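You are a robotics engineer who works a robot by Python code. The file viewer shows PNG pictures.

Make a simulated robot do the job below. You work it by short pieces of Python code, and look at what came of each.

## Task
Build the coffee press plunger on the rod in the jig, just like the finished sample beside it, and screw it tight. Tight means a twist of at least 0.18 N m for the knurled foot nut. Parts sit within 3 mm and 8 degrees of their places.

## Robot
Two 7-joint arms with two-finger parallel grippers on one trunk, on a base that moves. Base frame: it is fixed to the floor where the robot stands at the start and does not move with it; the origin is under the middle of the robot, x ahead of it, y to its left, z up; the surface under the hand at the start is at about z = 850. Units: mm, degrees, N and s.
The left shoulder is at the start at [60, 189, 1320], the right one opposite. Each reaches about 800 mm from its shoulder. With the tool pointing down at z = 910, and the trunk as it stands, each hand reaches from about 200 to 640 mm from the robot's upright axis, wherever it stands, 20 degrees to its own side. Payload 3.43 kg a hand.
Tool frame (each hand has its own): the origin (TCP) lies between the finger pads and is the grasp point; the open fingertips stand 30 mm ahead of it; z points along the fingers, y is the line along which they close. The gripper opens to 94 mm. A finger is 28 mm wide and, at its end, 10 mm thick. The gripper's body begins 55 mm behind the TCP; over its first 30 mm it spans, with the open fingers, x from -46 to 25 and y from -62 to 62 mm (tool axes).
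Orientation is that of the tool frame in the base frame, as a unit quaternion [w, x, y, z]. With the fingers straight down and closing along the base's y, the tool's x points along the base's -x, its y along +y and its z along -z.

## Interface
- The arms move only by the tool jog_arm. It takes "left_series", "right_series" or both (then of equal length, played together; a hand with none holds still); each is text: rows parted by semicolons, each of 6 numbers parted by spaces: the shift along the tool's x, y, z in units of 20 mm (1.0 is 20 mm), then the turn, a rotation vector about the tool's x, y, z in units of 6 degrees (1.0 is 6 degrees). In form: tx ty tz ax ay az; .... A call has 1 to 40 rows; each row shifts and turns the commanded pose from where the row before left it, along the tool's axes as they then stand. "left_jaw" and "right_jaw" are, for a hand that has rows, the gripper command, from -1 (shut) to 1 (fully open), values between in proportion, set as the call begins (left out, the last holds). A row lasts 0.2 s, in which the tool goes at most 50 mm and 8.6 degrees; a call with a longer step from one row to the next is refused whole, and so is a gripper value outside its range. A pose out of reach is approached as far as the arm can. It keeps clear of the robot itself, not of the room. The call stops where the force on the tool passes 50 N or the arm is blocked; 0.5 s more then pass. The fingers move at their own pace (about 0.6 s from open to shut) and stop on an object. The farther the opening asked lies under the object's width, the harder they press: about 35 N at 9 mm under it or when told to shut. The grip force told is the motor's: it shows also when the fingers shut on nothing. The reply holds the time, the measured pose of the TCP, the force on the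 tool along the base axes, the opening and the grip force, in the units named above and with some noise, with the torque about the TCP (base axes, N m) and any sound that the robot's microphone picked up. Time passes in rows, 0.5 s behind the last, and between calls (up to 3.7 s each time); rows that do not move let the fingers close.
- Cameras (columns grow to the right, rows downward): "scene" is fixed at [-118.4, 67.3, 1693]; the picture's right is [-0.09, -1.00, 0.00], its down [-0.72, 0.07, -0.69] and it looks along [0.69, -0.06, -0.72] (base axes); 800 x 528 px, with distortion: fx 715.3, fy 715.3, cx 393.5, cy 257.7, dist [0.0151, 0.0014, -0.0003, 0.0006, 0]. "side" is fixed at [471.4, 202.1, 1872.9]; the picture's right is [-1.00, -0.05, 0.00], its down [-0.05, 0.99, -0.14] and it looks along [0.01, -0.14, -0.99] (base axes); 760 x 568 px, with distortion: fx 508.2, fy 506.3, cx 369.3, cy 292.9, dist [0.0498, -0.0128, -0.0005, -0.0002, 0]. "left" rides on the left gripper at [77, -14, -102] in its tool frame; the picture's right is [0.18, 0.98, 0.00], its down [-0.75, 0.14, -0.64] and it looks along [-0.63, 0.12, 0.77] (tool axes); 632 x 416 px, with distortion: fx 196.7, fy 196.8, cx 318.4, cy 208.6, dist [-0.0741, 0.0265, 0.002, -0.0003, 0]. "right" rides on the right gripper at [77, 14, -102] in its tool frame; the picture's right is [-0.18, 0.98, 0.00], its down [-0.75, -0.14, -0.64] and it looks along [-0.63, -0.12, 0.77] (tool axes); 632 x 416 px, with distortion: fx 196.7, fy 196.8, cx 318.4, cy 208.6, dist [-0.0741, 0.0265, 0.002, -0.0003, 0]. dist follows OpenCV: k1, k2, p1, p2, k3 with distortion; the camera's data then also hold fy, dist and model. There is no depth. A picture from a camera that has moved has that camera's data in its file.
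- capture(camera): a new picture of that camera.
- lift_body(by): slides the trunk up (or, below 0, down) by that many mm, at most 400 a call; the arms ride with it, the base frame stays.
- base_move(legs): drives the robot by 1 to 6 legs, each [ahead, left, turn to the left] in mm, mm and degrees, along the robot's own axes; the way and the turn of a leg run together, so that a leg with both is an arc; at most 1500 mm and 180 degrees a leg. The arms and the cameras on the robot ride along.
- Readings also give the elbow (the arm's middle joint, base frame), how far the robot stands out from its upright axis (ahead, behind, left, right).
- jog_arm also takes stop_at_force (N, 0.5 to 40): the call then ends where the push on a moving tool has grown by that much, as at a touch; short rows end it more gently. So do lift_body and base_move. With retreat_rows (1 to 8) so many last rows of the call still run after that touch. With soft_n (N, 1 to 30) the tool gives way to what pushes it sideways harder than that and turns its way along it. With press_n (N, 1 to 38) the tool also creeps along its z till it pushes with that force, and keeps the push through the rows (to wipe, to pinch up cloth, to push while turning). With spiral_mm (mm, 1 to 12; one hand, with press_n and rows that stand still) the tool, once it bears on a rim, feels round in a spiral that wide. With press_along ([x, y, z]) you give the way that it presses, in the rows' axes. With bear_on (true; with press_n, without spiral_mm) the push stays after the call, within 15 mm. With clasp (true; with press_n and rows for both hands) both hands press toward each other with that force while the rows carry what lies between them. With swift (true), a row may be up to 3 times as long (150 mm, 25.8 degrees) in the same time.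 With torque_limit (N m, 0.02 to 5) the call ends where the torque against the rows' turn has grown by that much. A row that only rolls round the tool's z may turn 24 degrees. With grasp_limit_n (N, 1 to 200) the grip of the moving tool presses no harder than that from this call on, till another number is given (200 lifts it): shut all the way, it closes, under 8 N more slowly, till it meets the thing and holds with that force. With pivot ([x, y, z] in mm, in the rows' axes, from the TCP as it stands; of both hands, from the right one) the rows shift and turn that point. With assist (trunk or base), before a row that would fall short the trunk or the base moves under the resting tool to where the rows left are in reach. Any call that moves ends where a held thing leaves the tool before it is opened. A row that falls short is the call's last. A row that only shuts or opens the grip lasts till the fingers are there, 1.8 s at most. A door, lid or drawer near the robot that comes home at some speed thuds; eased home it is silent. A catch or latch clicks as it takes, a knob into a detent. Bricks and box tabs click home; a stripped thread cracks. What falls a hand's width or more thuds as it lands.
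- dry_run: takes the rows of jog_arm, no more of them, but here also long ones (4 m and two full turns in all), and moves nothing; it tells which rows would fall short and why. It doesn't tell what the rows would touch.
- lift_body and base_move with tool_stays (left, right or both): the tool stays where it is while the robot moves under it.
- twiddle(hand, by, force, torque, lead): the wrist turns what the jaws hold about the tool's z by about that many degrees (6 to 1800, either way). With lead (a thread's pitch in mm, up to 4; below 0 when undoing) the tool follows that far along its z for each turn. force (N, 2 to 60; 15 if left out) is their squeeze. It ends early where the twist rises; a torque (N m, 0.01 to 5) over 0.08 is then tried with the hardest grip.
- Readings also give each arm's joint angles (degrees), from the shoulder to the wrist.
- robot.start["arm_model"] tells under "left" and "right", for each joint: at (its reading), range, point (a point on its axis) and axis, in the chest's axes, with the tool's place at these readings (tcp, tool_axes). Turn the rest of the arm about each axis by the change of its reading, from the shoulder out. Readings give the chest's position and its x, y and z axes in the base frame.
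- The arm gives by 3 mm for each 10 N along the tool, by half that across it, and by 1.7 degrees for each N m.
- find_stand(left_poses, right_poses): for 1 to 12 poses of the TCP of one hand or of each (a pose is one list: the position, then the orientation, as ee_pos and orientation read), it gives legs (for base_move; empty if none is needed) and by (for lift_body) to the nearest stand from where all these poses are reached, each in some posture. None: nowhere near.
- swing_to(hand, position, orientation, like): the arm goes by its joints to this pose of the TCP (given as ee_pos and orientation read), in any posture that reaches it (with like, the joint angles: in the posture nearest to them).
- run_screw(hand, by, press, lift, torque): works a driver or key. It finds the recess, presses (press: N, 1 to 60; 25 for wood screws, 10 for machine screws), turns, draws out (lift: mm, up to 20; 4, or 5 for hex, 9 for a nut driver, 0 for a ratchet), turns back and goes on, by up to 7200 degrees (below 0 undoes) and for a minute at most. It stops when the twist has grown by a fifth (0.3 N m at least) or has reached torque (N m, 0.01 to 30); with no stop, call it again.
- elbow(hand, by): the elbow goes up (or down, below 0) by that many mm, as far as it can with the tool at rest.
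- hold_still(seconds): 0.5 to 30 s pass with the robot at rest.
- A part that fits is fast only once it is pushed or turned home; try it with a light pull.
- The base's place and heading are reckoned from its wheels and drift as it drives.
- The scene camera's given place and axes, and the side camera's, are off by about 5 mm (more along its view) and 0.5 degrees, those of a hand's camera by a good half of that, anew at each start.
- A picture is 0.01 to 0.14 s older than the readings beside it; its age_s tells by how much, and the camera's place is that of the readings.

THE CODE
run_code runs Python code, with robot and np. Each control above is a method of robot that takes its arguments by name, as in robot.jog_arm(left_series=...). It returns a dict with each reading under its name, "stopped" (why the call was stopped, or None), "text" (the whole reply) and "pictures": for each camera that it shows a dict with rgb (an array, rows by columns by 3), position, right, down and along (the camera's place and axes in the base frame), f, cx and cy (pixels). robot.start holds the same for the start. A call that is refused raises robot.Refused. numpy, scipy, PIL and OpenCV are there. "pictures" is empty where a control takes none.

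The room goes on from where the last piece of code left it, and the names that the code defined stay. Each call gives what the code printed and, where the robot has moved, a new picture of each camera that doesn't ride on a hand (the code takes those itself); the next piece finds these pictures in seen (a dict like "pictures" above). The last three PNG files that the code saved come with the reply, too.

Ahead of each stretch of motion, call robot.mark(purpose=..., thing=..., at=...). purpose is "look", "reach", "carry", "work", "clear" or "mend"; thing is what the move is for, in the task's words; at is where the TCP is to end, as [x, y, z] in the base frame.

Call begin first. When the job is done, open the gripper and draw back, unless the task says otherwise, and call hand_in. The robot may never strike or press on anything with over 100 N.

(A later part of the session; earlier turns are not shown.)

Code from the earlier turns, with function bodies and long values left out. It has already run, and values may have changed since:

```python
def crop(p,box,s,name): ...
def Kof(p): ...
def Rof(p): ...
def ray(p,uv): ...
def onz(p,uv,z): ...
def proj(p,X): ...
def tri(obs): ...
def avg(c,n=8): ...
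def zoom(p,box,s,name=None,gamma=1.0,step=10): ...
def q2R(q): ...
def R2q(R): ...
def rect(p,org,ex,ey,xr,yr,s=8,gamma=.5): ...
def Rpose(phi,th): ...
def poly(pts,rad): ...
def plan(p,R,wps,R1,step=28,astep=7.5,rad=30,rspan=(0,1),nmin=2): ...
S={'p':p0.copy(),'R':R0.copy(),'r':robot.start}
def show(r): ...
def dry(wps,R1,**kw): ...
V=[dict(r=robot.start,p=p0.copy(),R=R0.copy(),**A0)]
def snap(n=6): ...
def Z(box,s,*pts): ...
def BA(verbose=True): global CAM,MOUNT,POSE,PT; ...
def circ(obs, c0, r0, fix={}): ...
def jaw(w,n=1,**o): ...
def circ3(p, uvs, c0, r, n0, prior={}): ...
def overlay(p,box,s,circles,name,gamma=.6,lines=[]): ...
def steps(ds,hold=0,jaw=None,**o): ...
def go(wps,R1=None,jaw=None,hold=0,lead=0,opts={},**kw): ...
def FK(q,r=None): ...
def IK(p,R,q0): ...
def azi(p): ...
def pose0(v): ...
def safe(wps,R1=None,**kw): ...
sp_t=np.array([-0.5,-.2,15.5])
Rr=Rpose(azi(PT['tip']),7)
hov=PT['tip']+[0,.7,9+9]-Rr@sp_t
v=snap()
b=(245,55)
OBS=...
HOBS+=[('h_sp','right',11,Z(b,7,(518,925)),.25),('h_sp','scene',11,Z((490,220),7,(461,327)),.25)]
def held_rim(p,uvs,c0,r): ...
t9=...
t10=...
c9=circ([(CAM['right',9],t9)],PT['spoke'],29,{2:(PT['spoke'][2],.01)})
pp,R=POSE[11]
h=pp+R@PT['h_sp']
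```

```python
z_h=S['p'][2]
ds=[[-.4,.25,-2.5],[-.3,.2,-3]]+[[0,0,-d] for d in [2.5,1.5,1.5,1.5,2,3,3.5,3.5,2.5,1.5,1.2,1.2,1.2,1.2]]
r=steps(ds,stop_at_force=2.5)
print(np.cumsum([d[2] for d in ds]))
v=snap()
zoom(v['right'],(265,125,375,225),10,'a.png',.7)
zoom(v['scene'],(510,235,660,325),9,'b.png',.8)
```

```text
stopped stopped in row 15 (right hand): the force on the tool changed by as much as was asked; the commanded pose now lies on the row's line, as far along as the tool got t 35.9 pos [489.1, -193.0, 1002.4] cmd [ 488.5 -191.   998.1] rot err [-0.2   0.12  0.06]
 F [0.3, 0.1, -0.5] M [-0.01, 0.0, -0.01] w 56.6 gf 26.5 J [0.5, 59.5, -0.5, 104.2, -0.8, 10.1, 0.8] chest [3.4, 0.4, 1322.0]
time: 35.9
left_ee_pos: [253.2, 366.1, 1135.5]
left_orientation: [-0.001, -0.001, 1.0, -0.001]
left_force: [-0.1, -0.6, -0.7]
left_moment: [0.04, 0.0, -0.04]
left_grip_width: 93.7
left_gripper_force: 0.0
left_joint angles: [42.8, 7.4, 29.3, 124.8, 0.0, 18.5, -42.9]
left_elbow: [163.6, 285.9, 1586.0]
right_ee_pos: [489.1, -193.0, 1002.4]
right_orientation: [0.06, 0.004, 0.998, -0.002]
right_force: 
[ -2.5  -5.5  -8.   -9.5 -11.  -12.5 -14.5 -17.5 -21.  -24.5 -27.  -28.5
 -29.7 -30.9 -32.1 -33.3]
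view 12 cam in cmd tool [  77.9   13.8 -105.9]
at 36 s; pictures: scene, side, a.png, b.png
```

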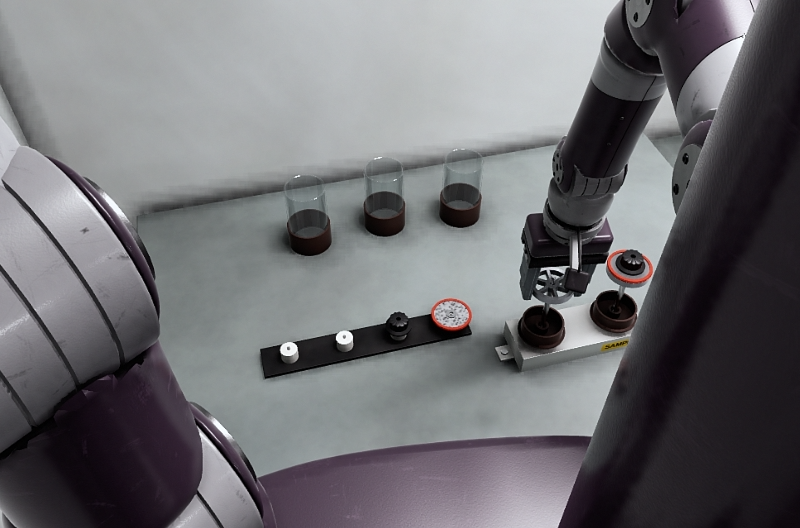

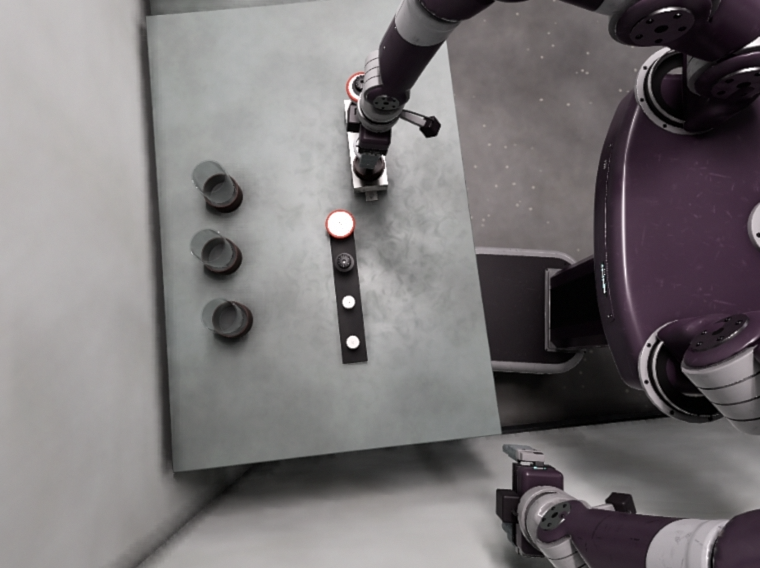

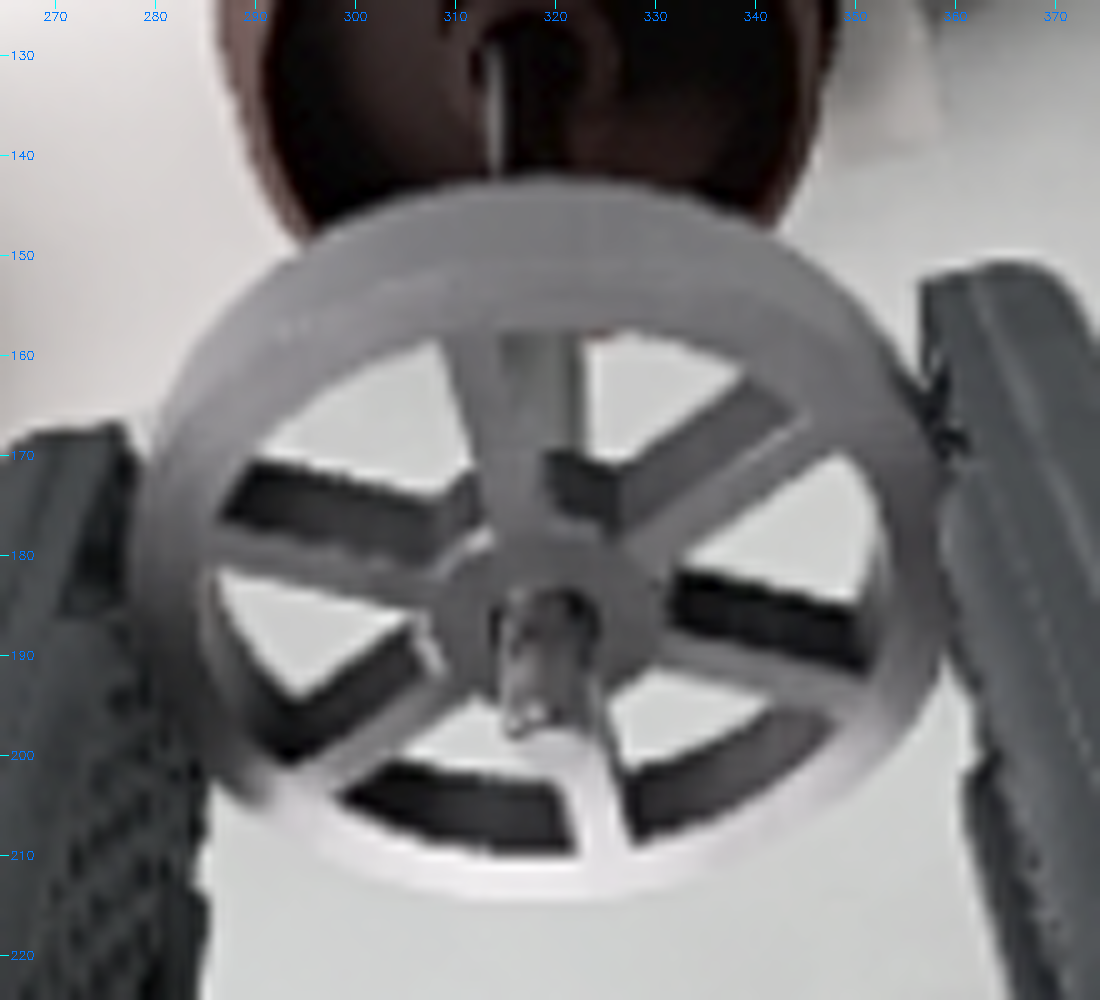

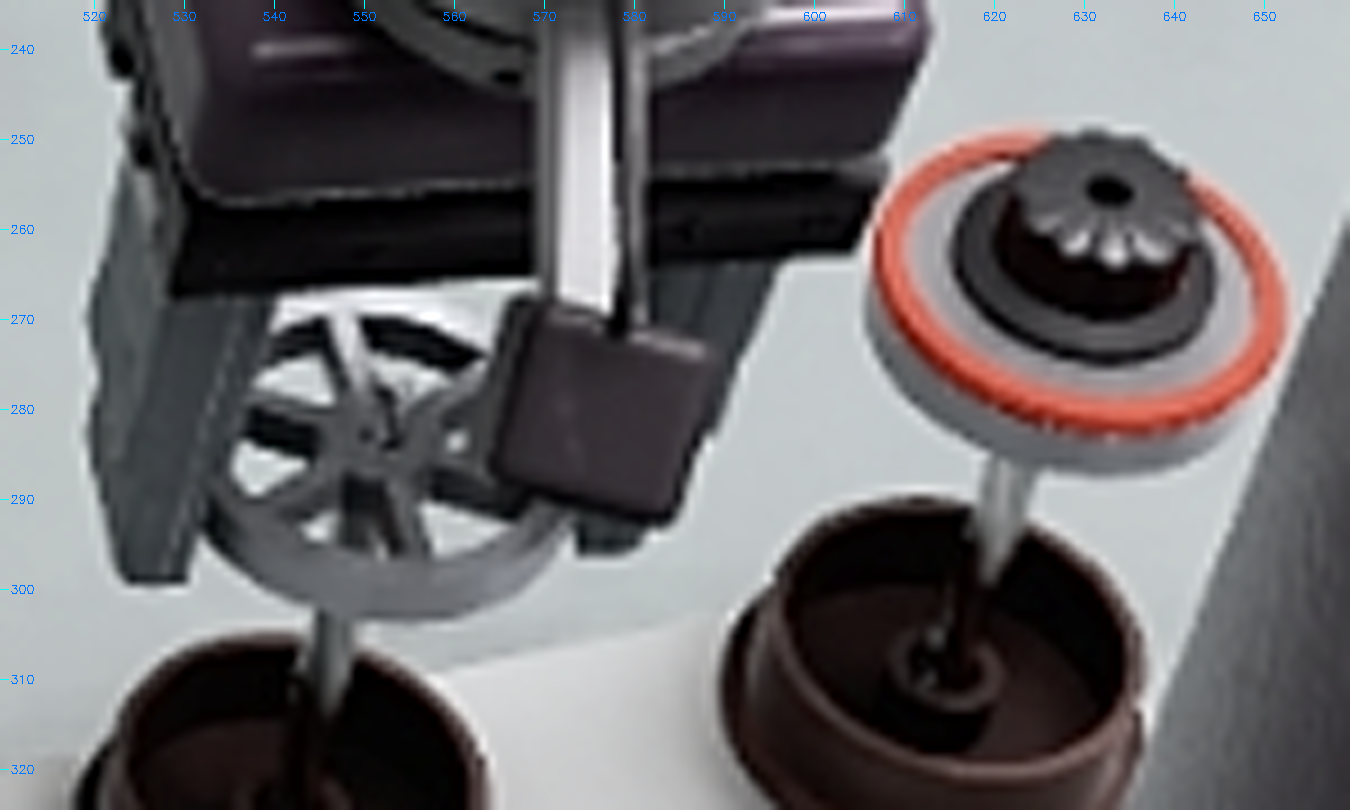

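```python
S['p'][2]=z_h-29.5; V[12]['p']=S['p'].copy()
up=S['p']+[0,0,40]
robot.mark(purpose='clear',thing='spoked plate',at=up.tolist())
r=safe([up],jaw=74,lead=1,step=22)
Rm=Rpose(5,0)
g_m=np.array([PT['mesh'][0]-.5,PT['mesh'][1]+.8,873.8+26-.3])
pre=g_m+[0,0,30]
robot.mark(purpose='reach',thing='mesh disc',at=g_m.tolist())
r=safe([[pre[0]-4,pre[1]-4,up[2]+6],pre],Rm,step=34,rad=50)
v=snap()
zoom(v['right'],(0,0,632,416),2,'a.png',.7,50)
zoom(v['right'],(245,105,395,225),9,'b.png',.9)
zoom(v['scene'],(510,235,660,365),8,'c.png',.8)
```

```text
stopped None t 37.2 pos [489.1, -192.4, 1043.5] cmd [ 488.5 -191.  1041.9] rot err [-0.2   0.12  0.06]
 F [0.8, 0.5, -0.1] M [-0.03, -0.03, 0.03] w 73.6 gf 0.2 J [0.4, 53.4, -1.5, 107.2, -0.8, 14.1, 0.8] chest [2.8, 0.5, 1322.0]
stopped None t 39.8 pos [541.9, -71.5, 928.6] cmd [541.9 -71.5 929.5] rot err [-0.23 -0.01 -0.07]
 F [0.6, -0.7, -0.4] M [0.0, -0.03, -0.01] w 73.6 gf 0.1 J [-13.8, 82.3, -4.8, 70.0, -0.4, 32.4, 9.2] chest [3.5, 0.9, 1322.0]
view 13 cam in cmd tool [ 77.5  16.  -99.8]
at 40 s; pictures: scene, side, a.png, b.png, c.png
```

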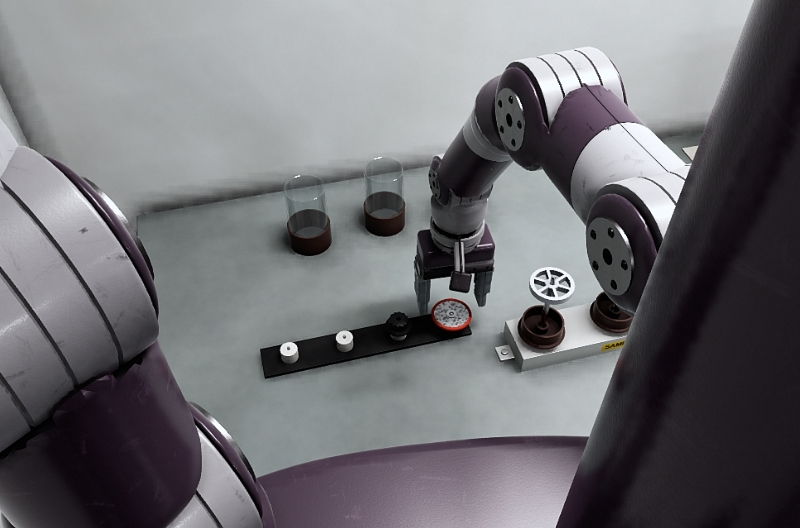

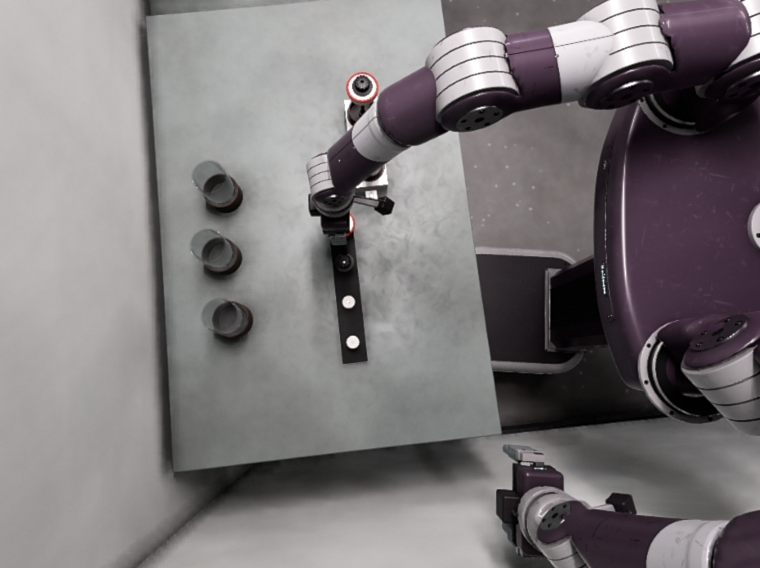

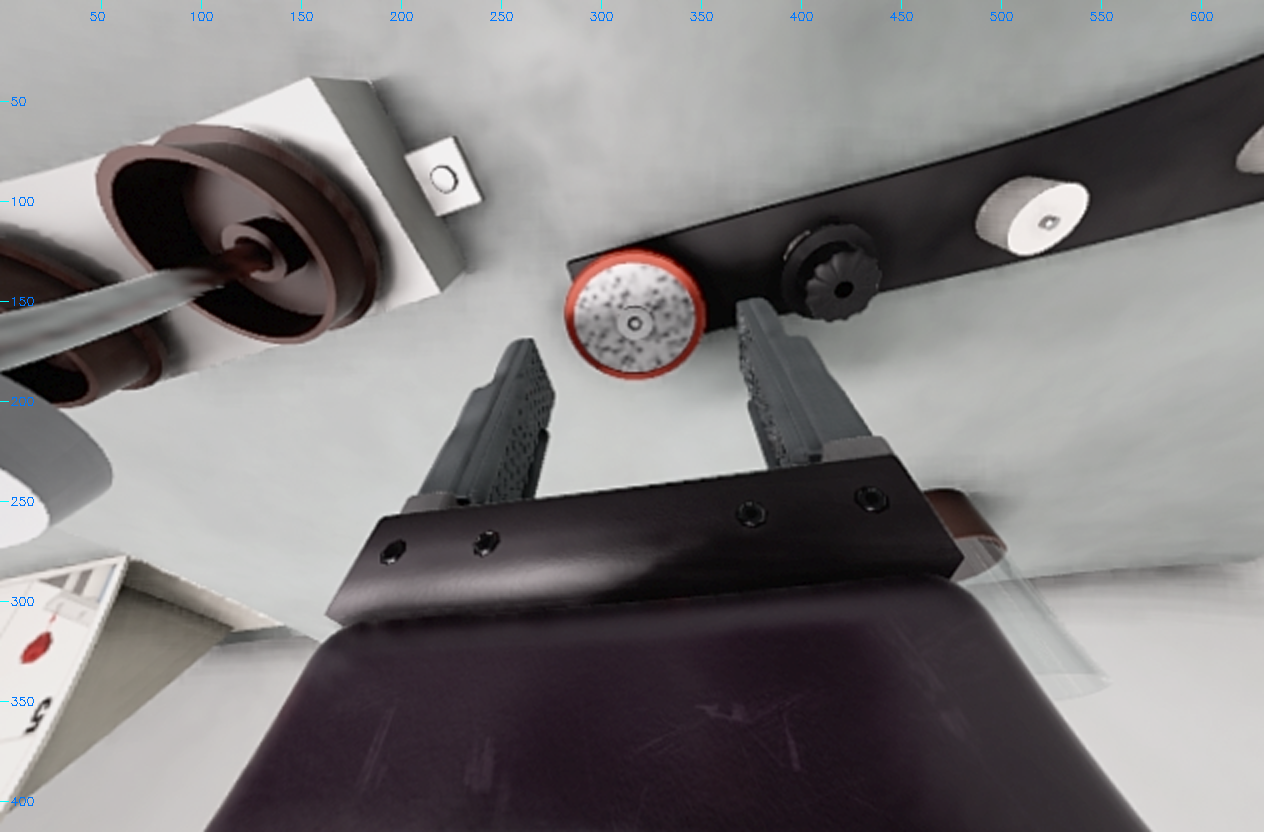

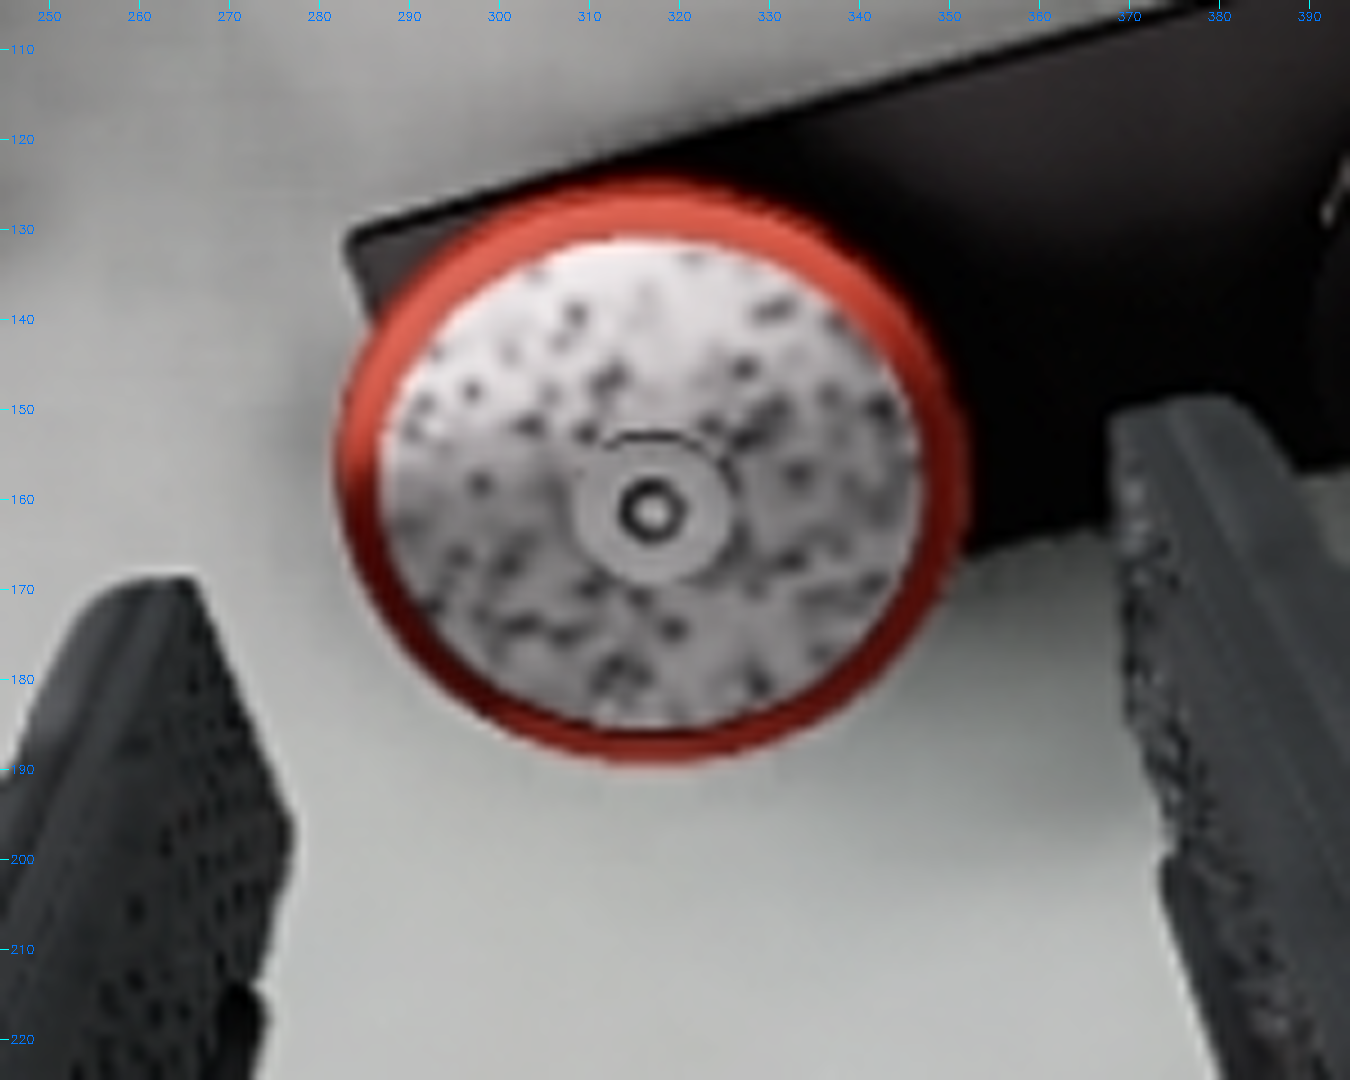

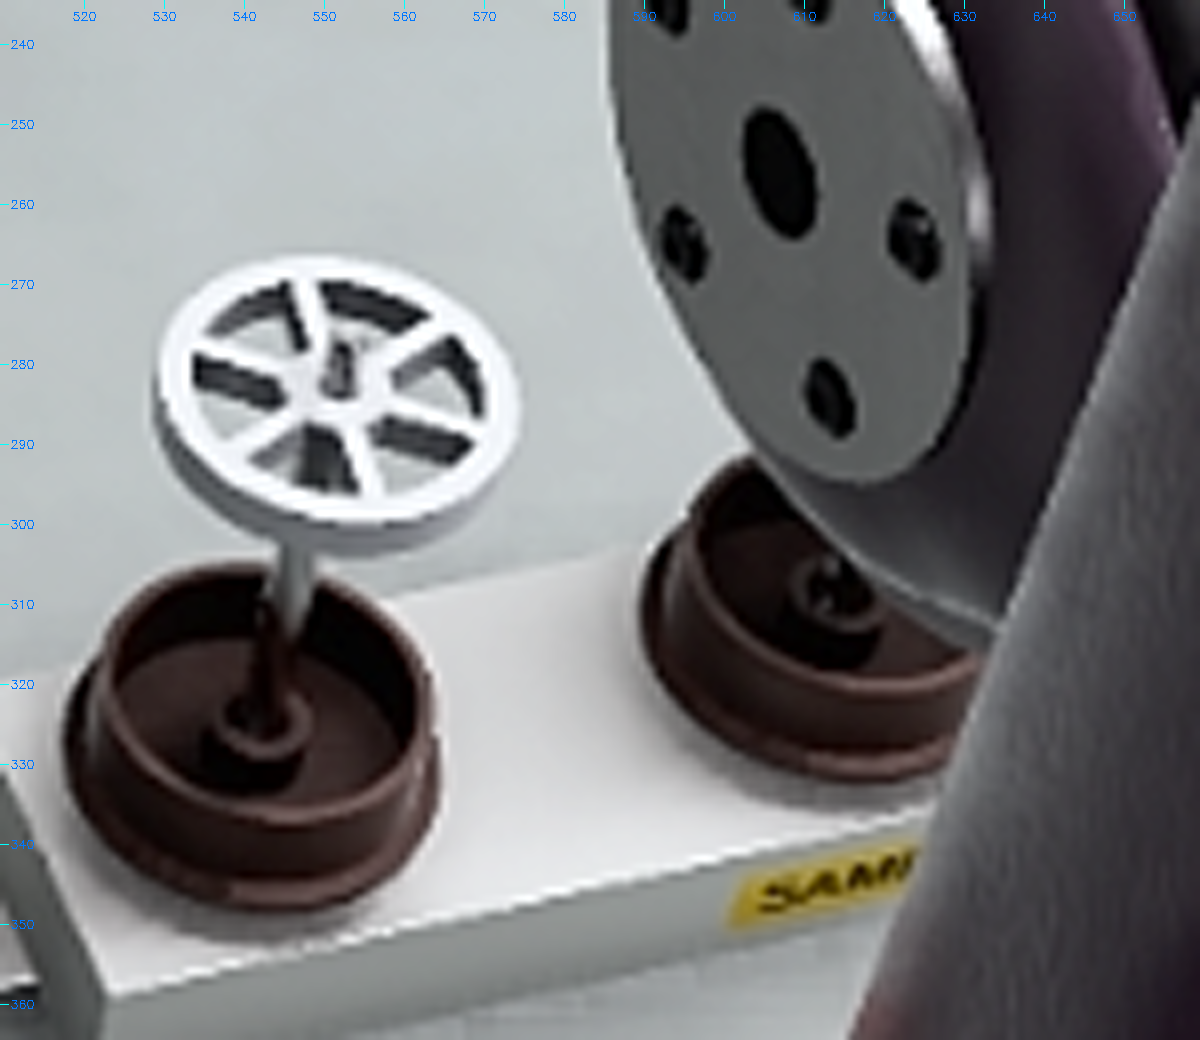

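```python
OBS+=[('mesh','right',13,Z((245,105),9,(652,510)),.25),('rack_nr','right',13,Z((245,105),9,(343,249)),.6),('nut','right',13,Z((0,0),2,(844,289)),.5),('bolt','right',13,Z((0,0),2,(443,180)),.6),('jig_near','right',13,Z((0,0),2,(311,77)),.7),('jig_far','right',13,Z((0,0),2,(442,292)),.7)]
BA(False);print(PT['mesh'],PT['tip'],POSE[13][0]-S['p'])
ro=Z((245,105),9,(332,470),(362,585),(440,680),(540,742),(655,765),(770,742),(870,680),(945,585),(970,475),(935,340),(850,240),(750,190),(645,173),(530,197),(420,272),(355,365))
L=PT['mesh'];print(circ([(CAM['right',13],ro)],L,29,{0:(L[0],.2),1:(L[1],.2)}))
d=PT['mesh']-[0,0,1.7]-(POSE[13][0]+POSE[13][1]@[0,0,26]);print(d)
assert np.abs(d[:2]).max()<3
r=safe([S['p']+d],step=14)
snap()
r=jaw(0,2)
v=snap()
zoom(V[-2]['right'],(245,125,395,245),8,'a.png',.7)
zoom(v['right'],(245,125,395,245),8,'b.png',.7)
```

```text
cost 46.2 n 170 mount [-1.21 -0.3   3.75 -0.07  0.4  -0.17] scene [-1.79 -4.58 -9.13 -0.37  0.34 -0.37] side [-4.31  5.2  -2.23 -0.05 -0.04 -0.2 ]
  big ((14, 39, 30), 'right', 1) [-0.8 -0. ]
[542.11736704 -72.5572031  875.5375457 ] [ 490.66959861 -192.4902813   998.12417292] [ 0.84034832  0.76397523 -0.24743852]
(array([542.11, -72.6 , 873.68,  30.04]), 0.22)
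[ -0.59605116  -1.71173141 -29.41509209]
stopped None t 41.1 pos [540.9, -73.0, 899.8] cmd [541.3 -73.3 900.1] rot err [-0.22 -0.12 -0.07]
 F [0.1, 0.2, -0.1] M [0.05, -0.01, 0.02] w 73.6 gf 0.1 J [-13.6, 87.1, -4.6, 65.5, -0.4, 31.9, 9.0] chest [3.4, 1.0, 1322.0]
view 14 cam in cmd tool [  77.9   15.1 -101. ]
stopped None t 42.0 pos [540.8, -73.4, 900.0] cmd [541.3 -73.3 900.1] rot err [-0.11 -0.   -0.07]
 F [-0.1, -0.9, -0.6] M [0.02, -0.03, 0.02] w 57.6 gf 26.8 J [-13.4, 87.1, -4.6, 65.5, 0.0, 32.0, 8.5] chest [3.5, 0.9, 1322.0]
view 15 cam in cmd tool [  76.    14.5 -101.7]
at 42 s; pictures: scene, side, a.png, b.png
```

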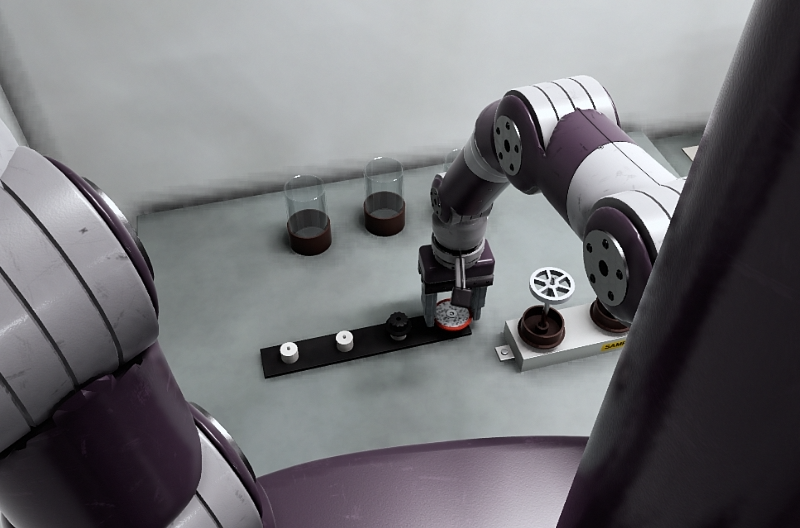

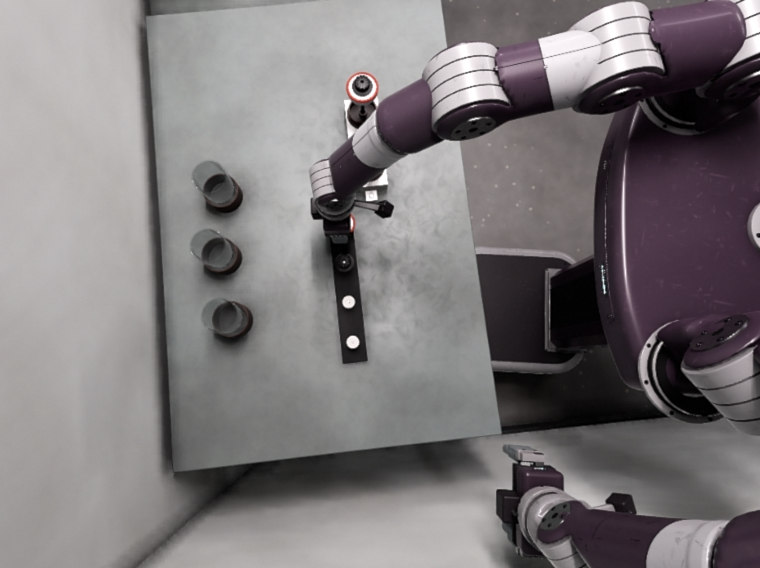

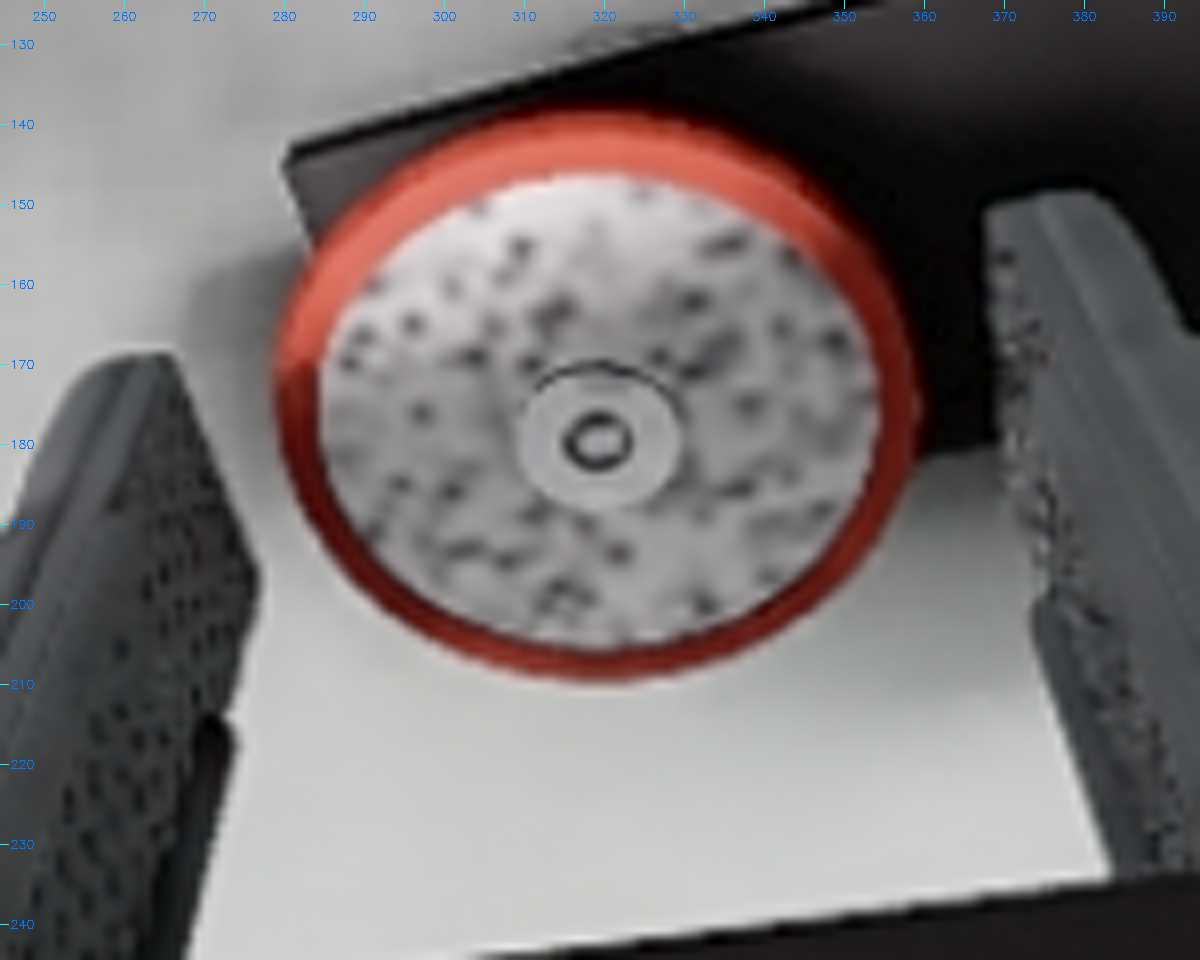

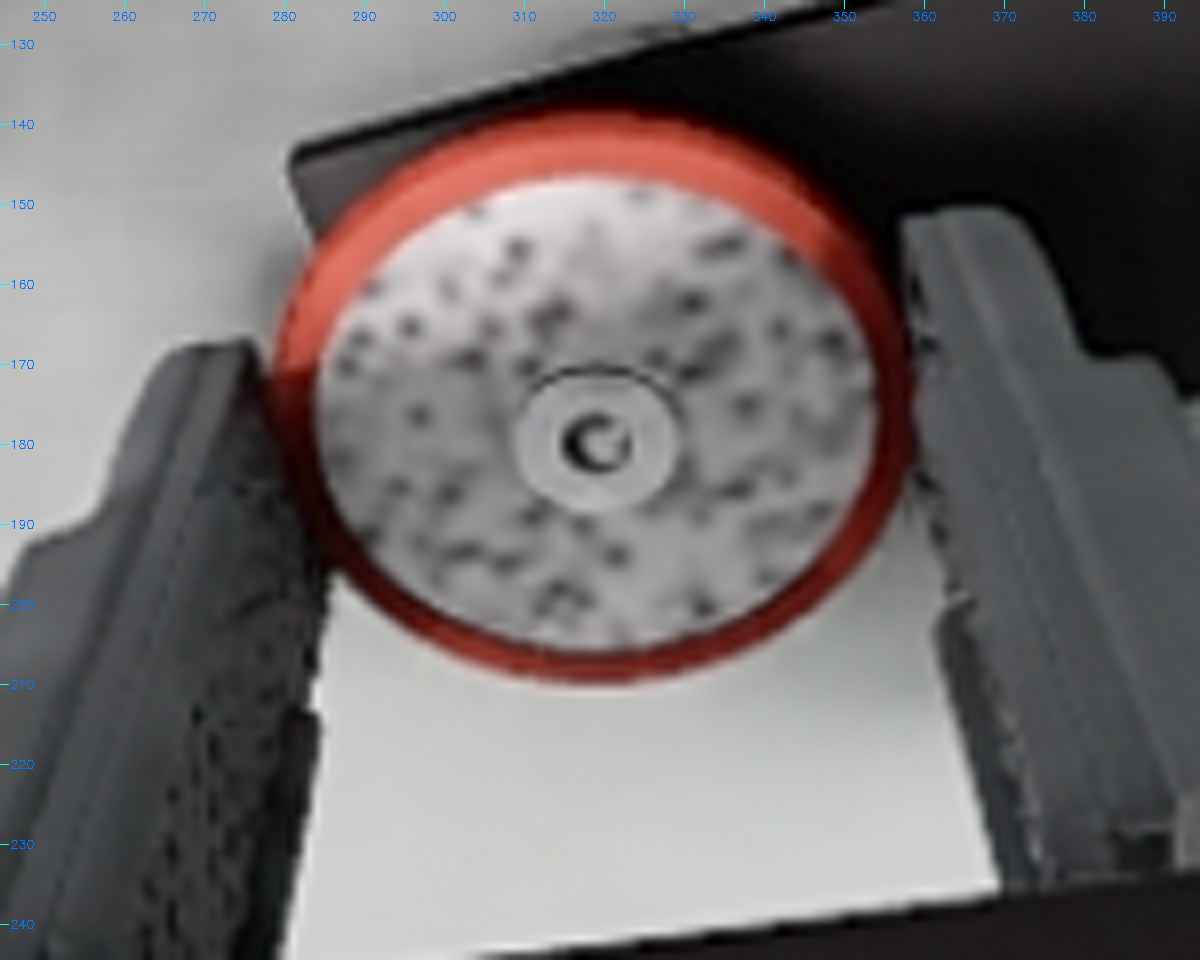

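```python
OBS+=[('mesh','right',14,Z((245,125),8,(599,441)),.25),('rack_nr','right',14,Z((245,125),8,(282,170)),.6)]
hov=np.array([489.9,-191.1,1033.5])
robot.mark(purpose='carry',thing='mesh disc',at=(hov-[0,0,19]).tolist())
r=safe([[S['p'][0],S['p'][1],1054],hov+[0,0,20],hov],step=30,rad=[50,20])
v=snap()
zoom(v['right'],(165,70,525,245),4.3,'a.png',.7)
zoom(v['side'],(340,105,400,190),13,'b.png',.9)
zoom(v['scene'],(515,230,605,320),11,'c.png',.7)
```

```text
stopped None t 45.7 pos [490.5, -189.9, 1034.5] cmd [ 489.9 -191.1 1033.5] rot err [-0.11 -0.   -0.07]
 F [0.1, -0.4, 0.3] M [-0.03, 0.01, -0.05] w 57.6 gf 25.8 J [0.3, 54.9, 2.4, 97.7, 0.0, 24.9, -5.2] chest [3.2, 0.5, 1322.0]
view 16 cam in cmd tool [  78.4   14.3 -102.1]
at 46 s; pictures: scene, side, a.png, b.png, c.png
```

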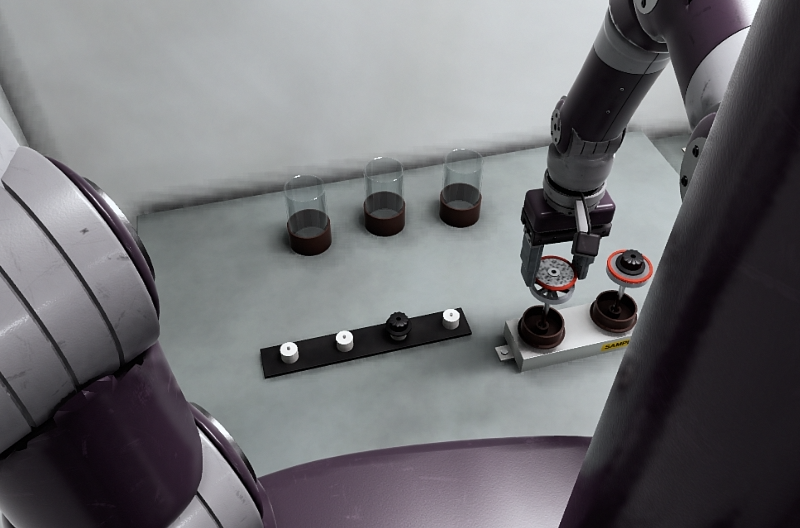

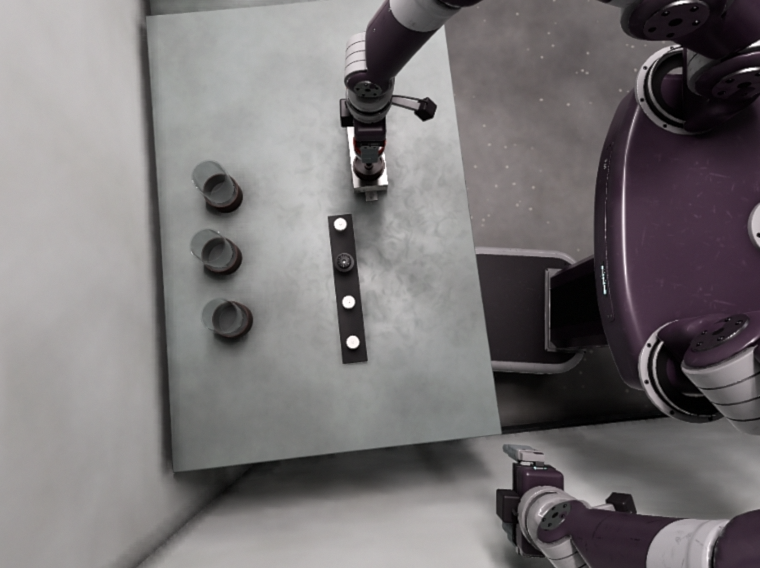

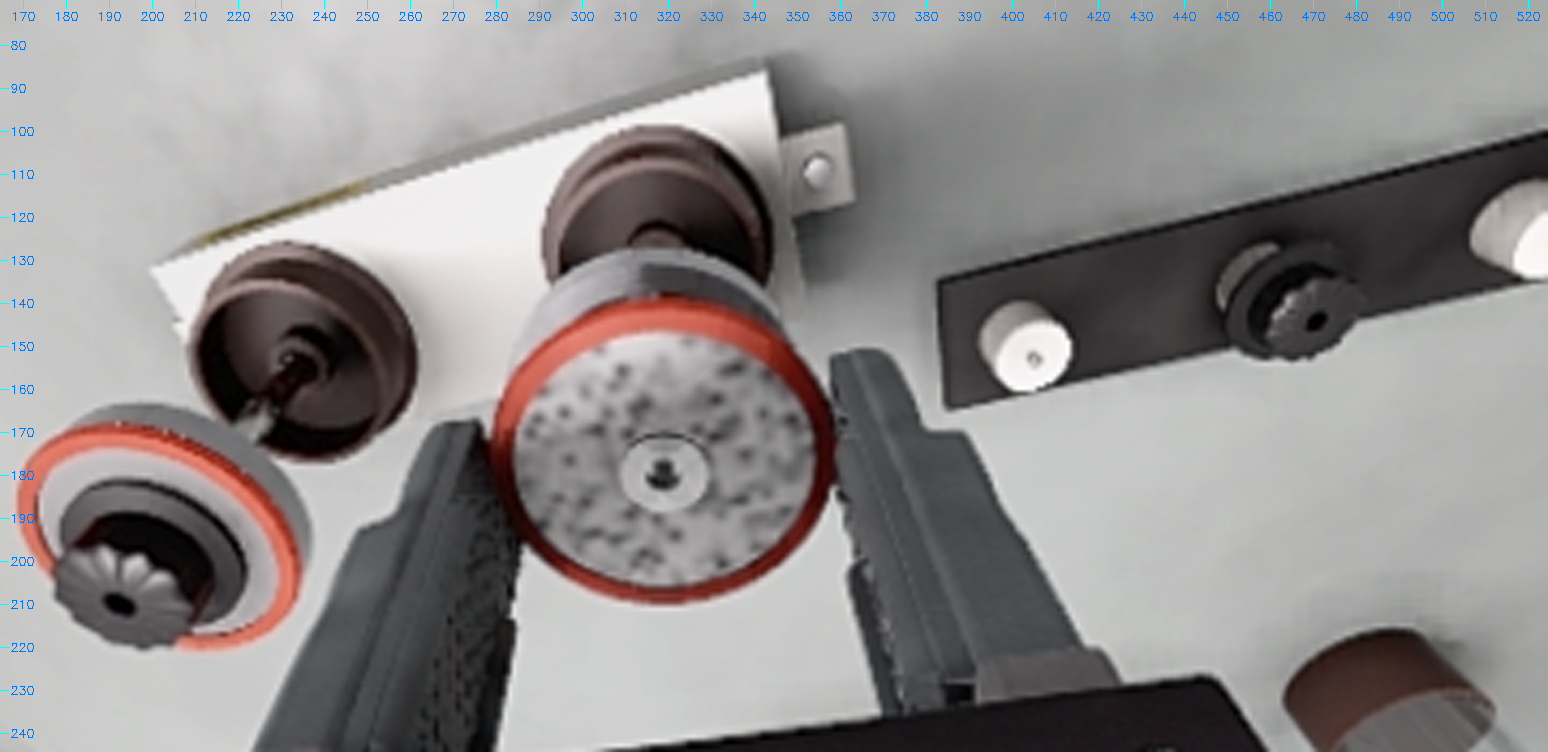

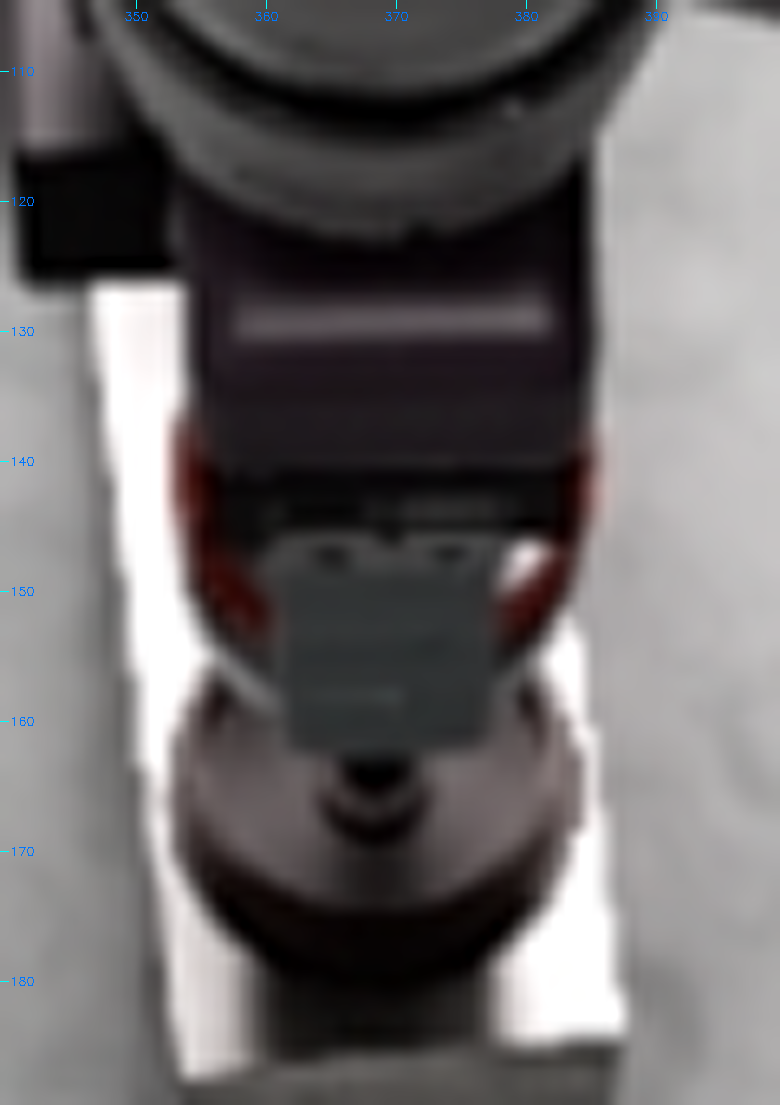

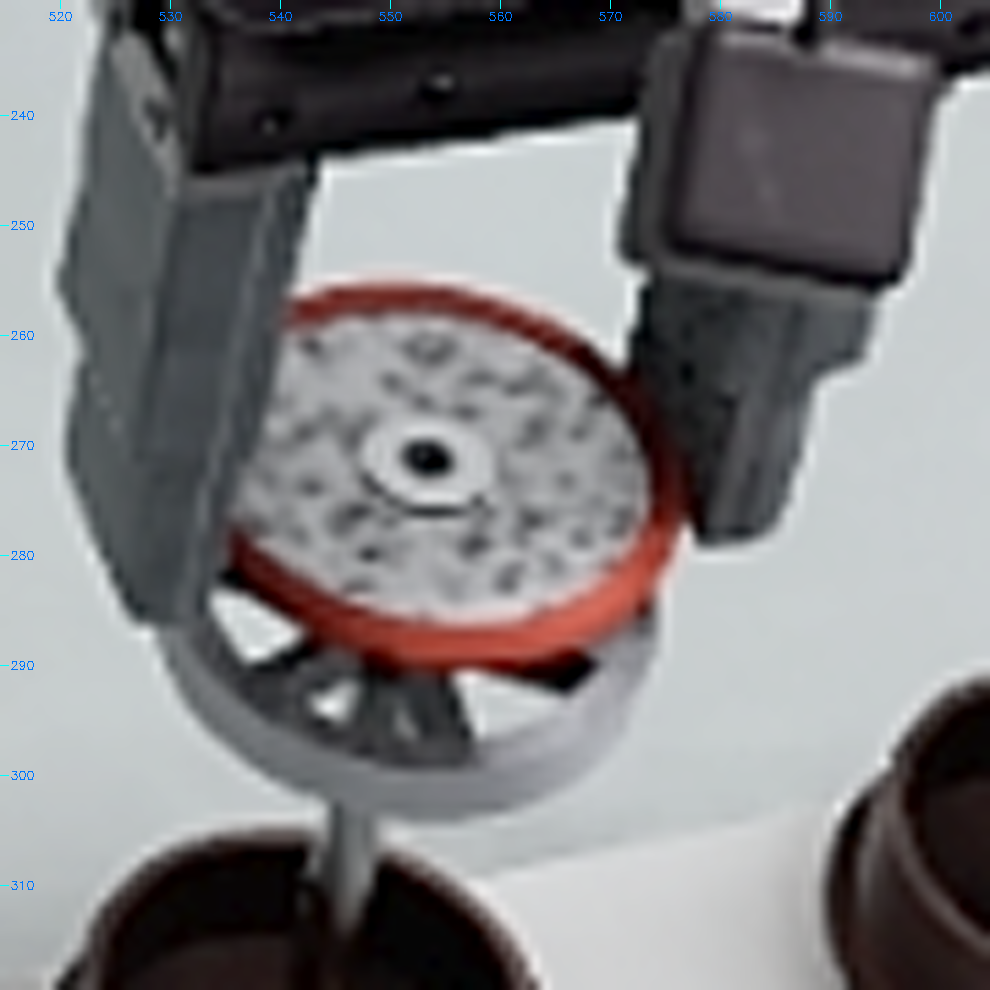

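```python
b=(165,70)
OBS+=[('bolt','right',16,Z(b,4.3,(818,172)),.4),('jig_near','right',16,Z(b,4.3,(768,70)),.5),('rack_nr','right',16,Z(b,4.3,(937,282)),.7),('snut','right',16,Z(b,4.3,(120,603)),.3),('nut','right',16,Z(b,4.3,(1317,320)),.4)]
HOBS+=[('h_m','right',16,Z(b,4.3,(664,474)),.25),('h_m','scene',16,Z((515,230),11,(429,459)),.25),('h_m','side',16,(369.1,139.0),np.array([.25,1.]))]
BA(False)
pp,R=POSE[16];h=pp+R@PT['h_m'];print('in tool',PT['h_m'],'at pick',POSE[14][1].T@(PT['mesh']-POSE[14][0]),'hole',h,'tip-hole',PT['tip']-h,'true-cmd',pp-S['p'])
sh=PT['shoulder']
overlay(CAM['right',16],(265,115,375,220),11,[(h,3.5),(h-[0,0,1.8],30),(sh,29),(sh+[0,0,9],29)],'a.png',.7)
overlay(CAM['side',16],(340,115,400,170),14,[(h-[0,0,1.8],29.7),(sh,29)],'b.png',1)
overlay(CAM['scene',16],(520,245,585,310),14,[(h,3.5),(h-[0,0,1.8],30),(sh,29)],'c.png',.8)
```

```text
cost 50.1 n 187 mount [-1.14 -0.28  3.56 -0.05  0.39 -0.18] scene [-1.05 -3.73 -8.63 -0.33  0.28 -0.32] side [-4.02  5.35 -2.36 -0.04 -0.07 -0.19]
  big ((14, 39, 30), 'right', 1) [-0.9 -0. ]
in tool [ 9.97052590e-01 -1.82674015e-02  2.33008770e+01] at pick [ 0.17962084  0.24082979 24.46719998] hole [ 489.30270886 -190.97876016 1010.92348787] tip-hole [  1.18784187  -1.59835679 -12.78381962] true-cmd [0.37969529 0.21075564 0.72505011]
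at 46 s; pictures: a.png, b.png, c.png
```

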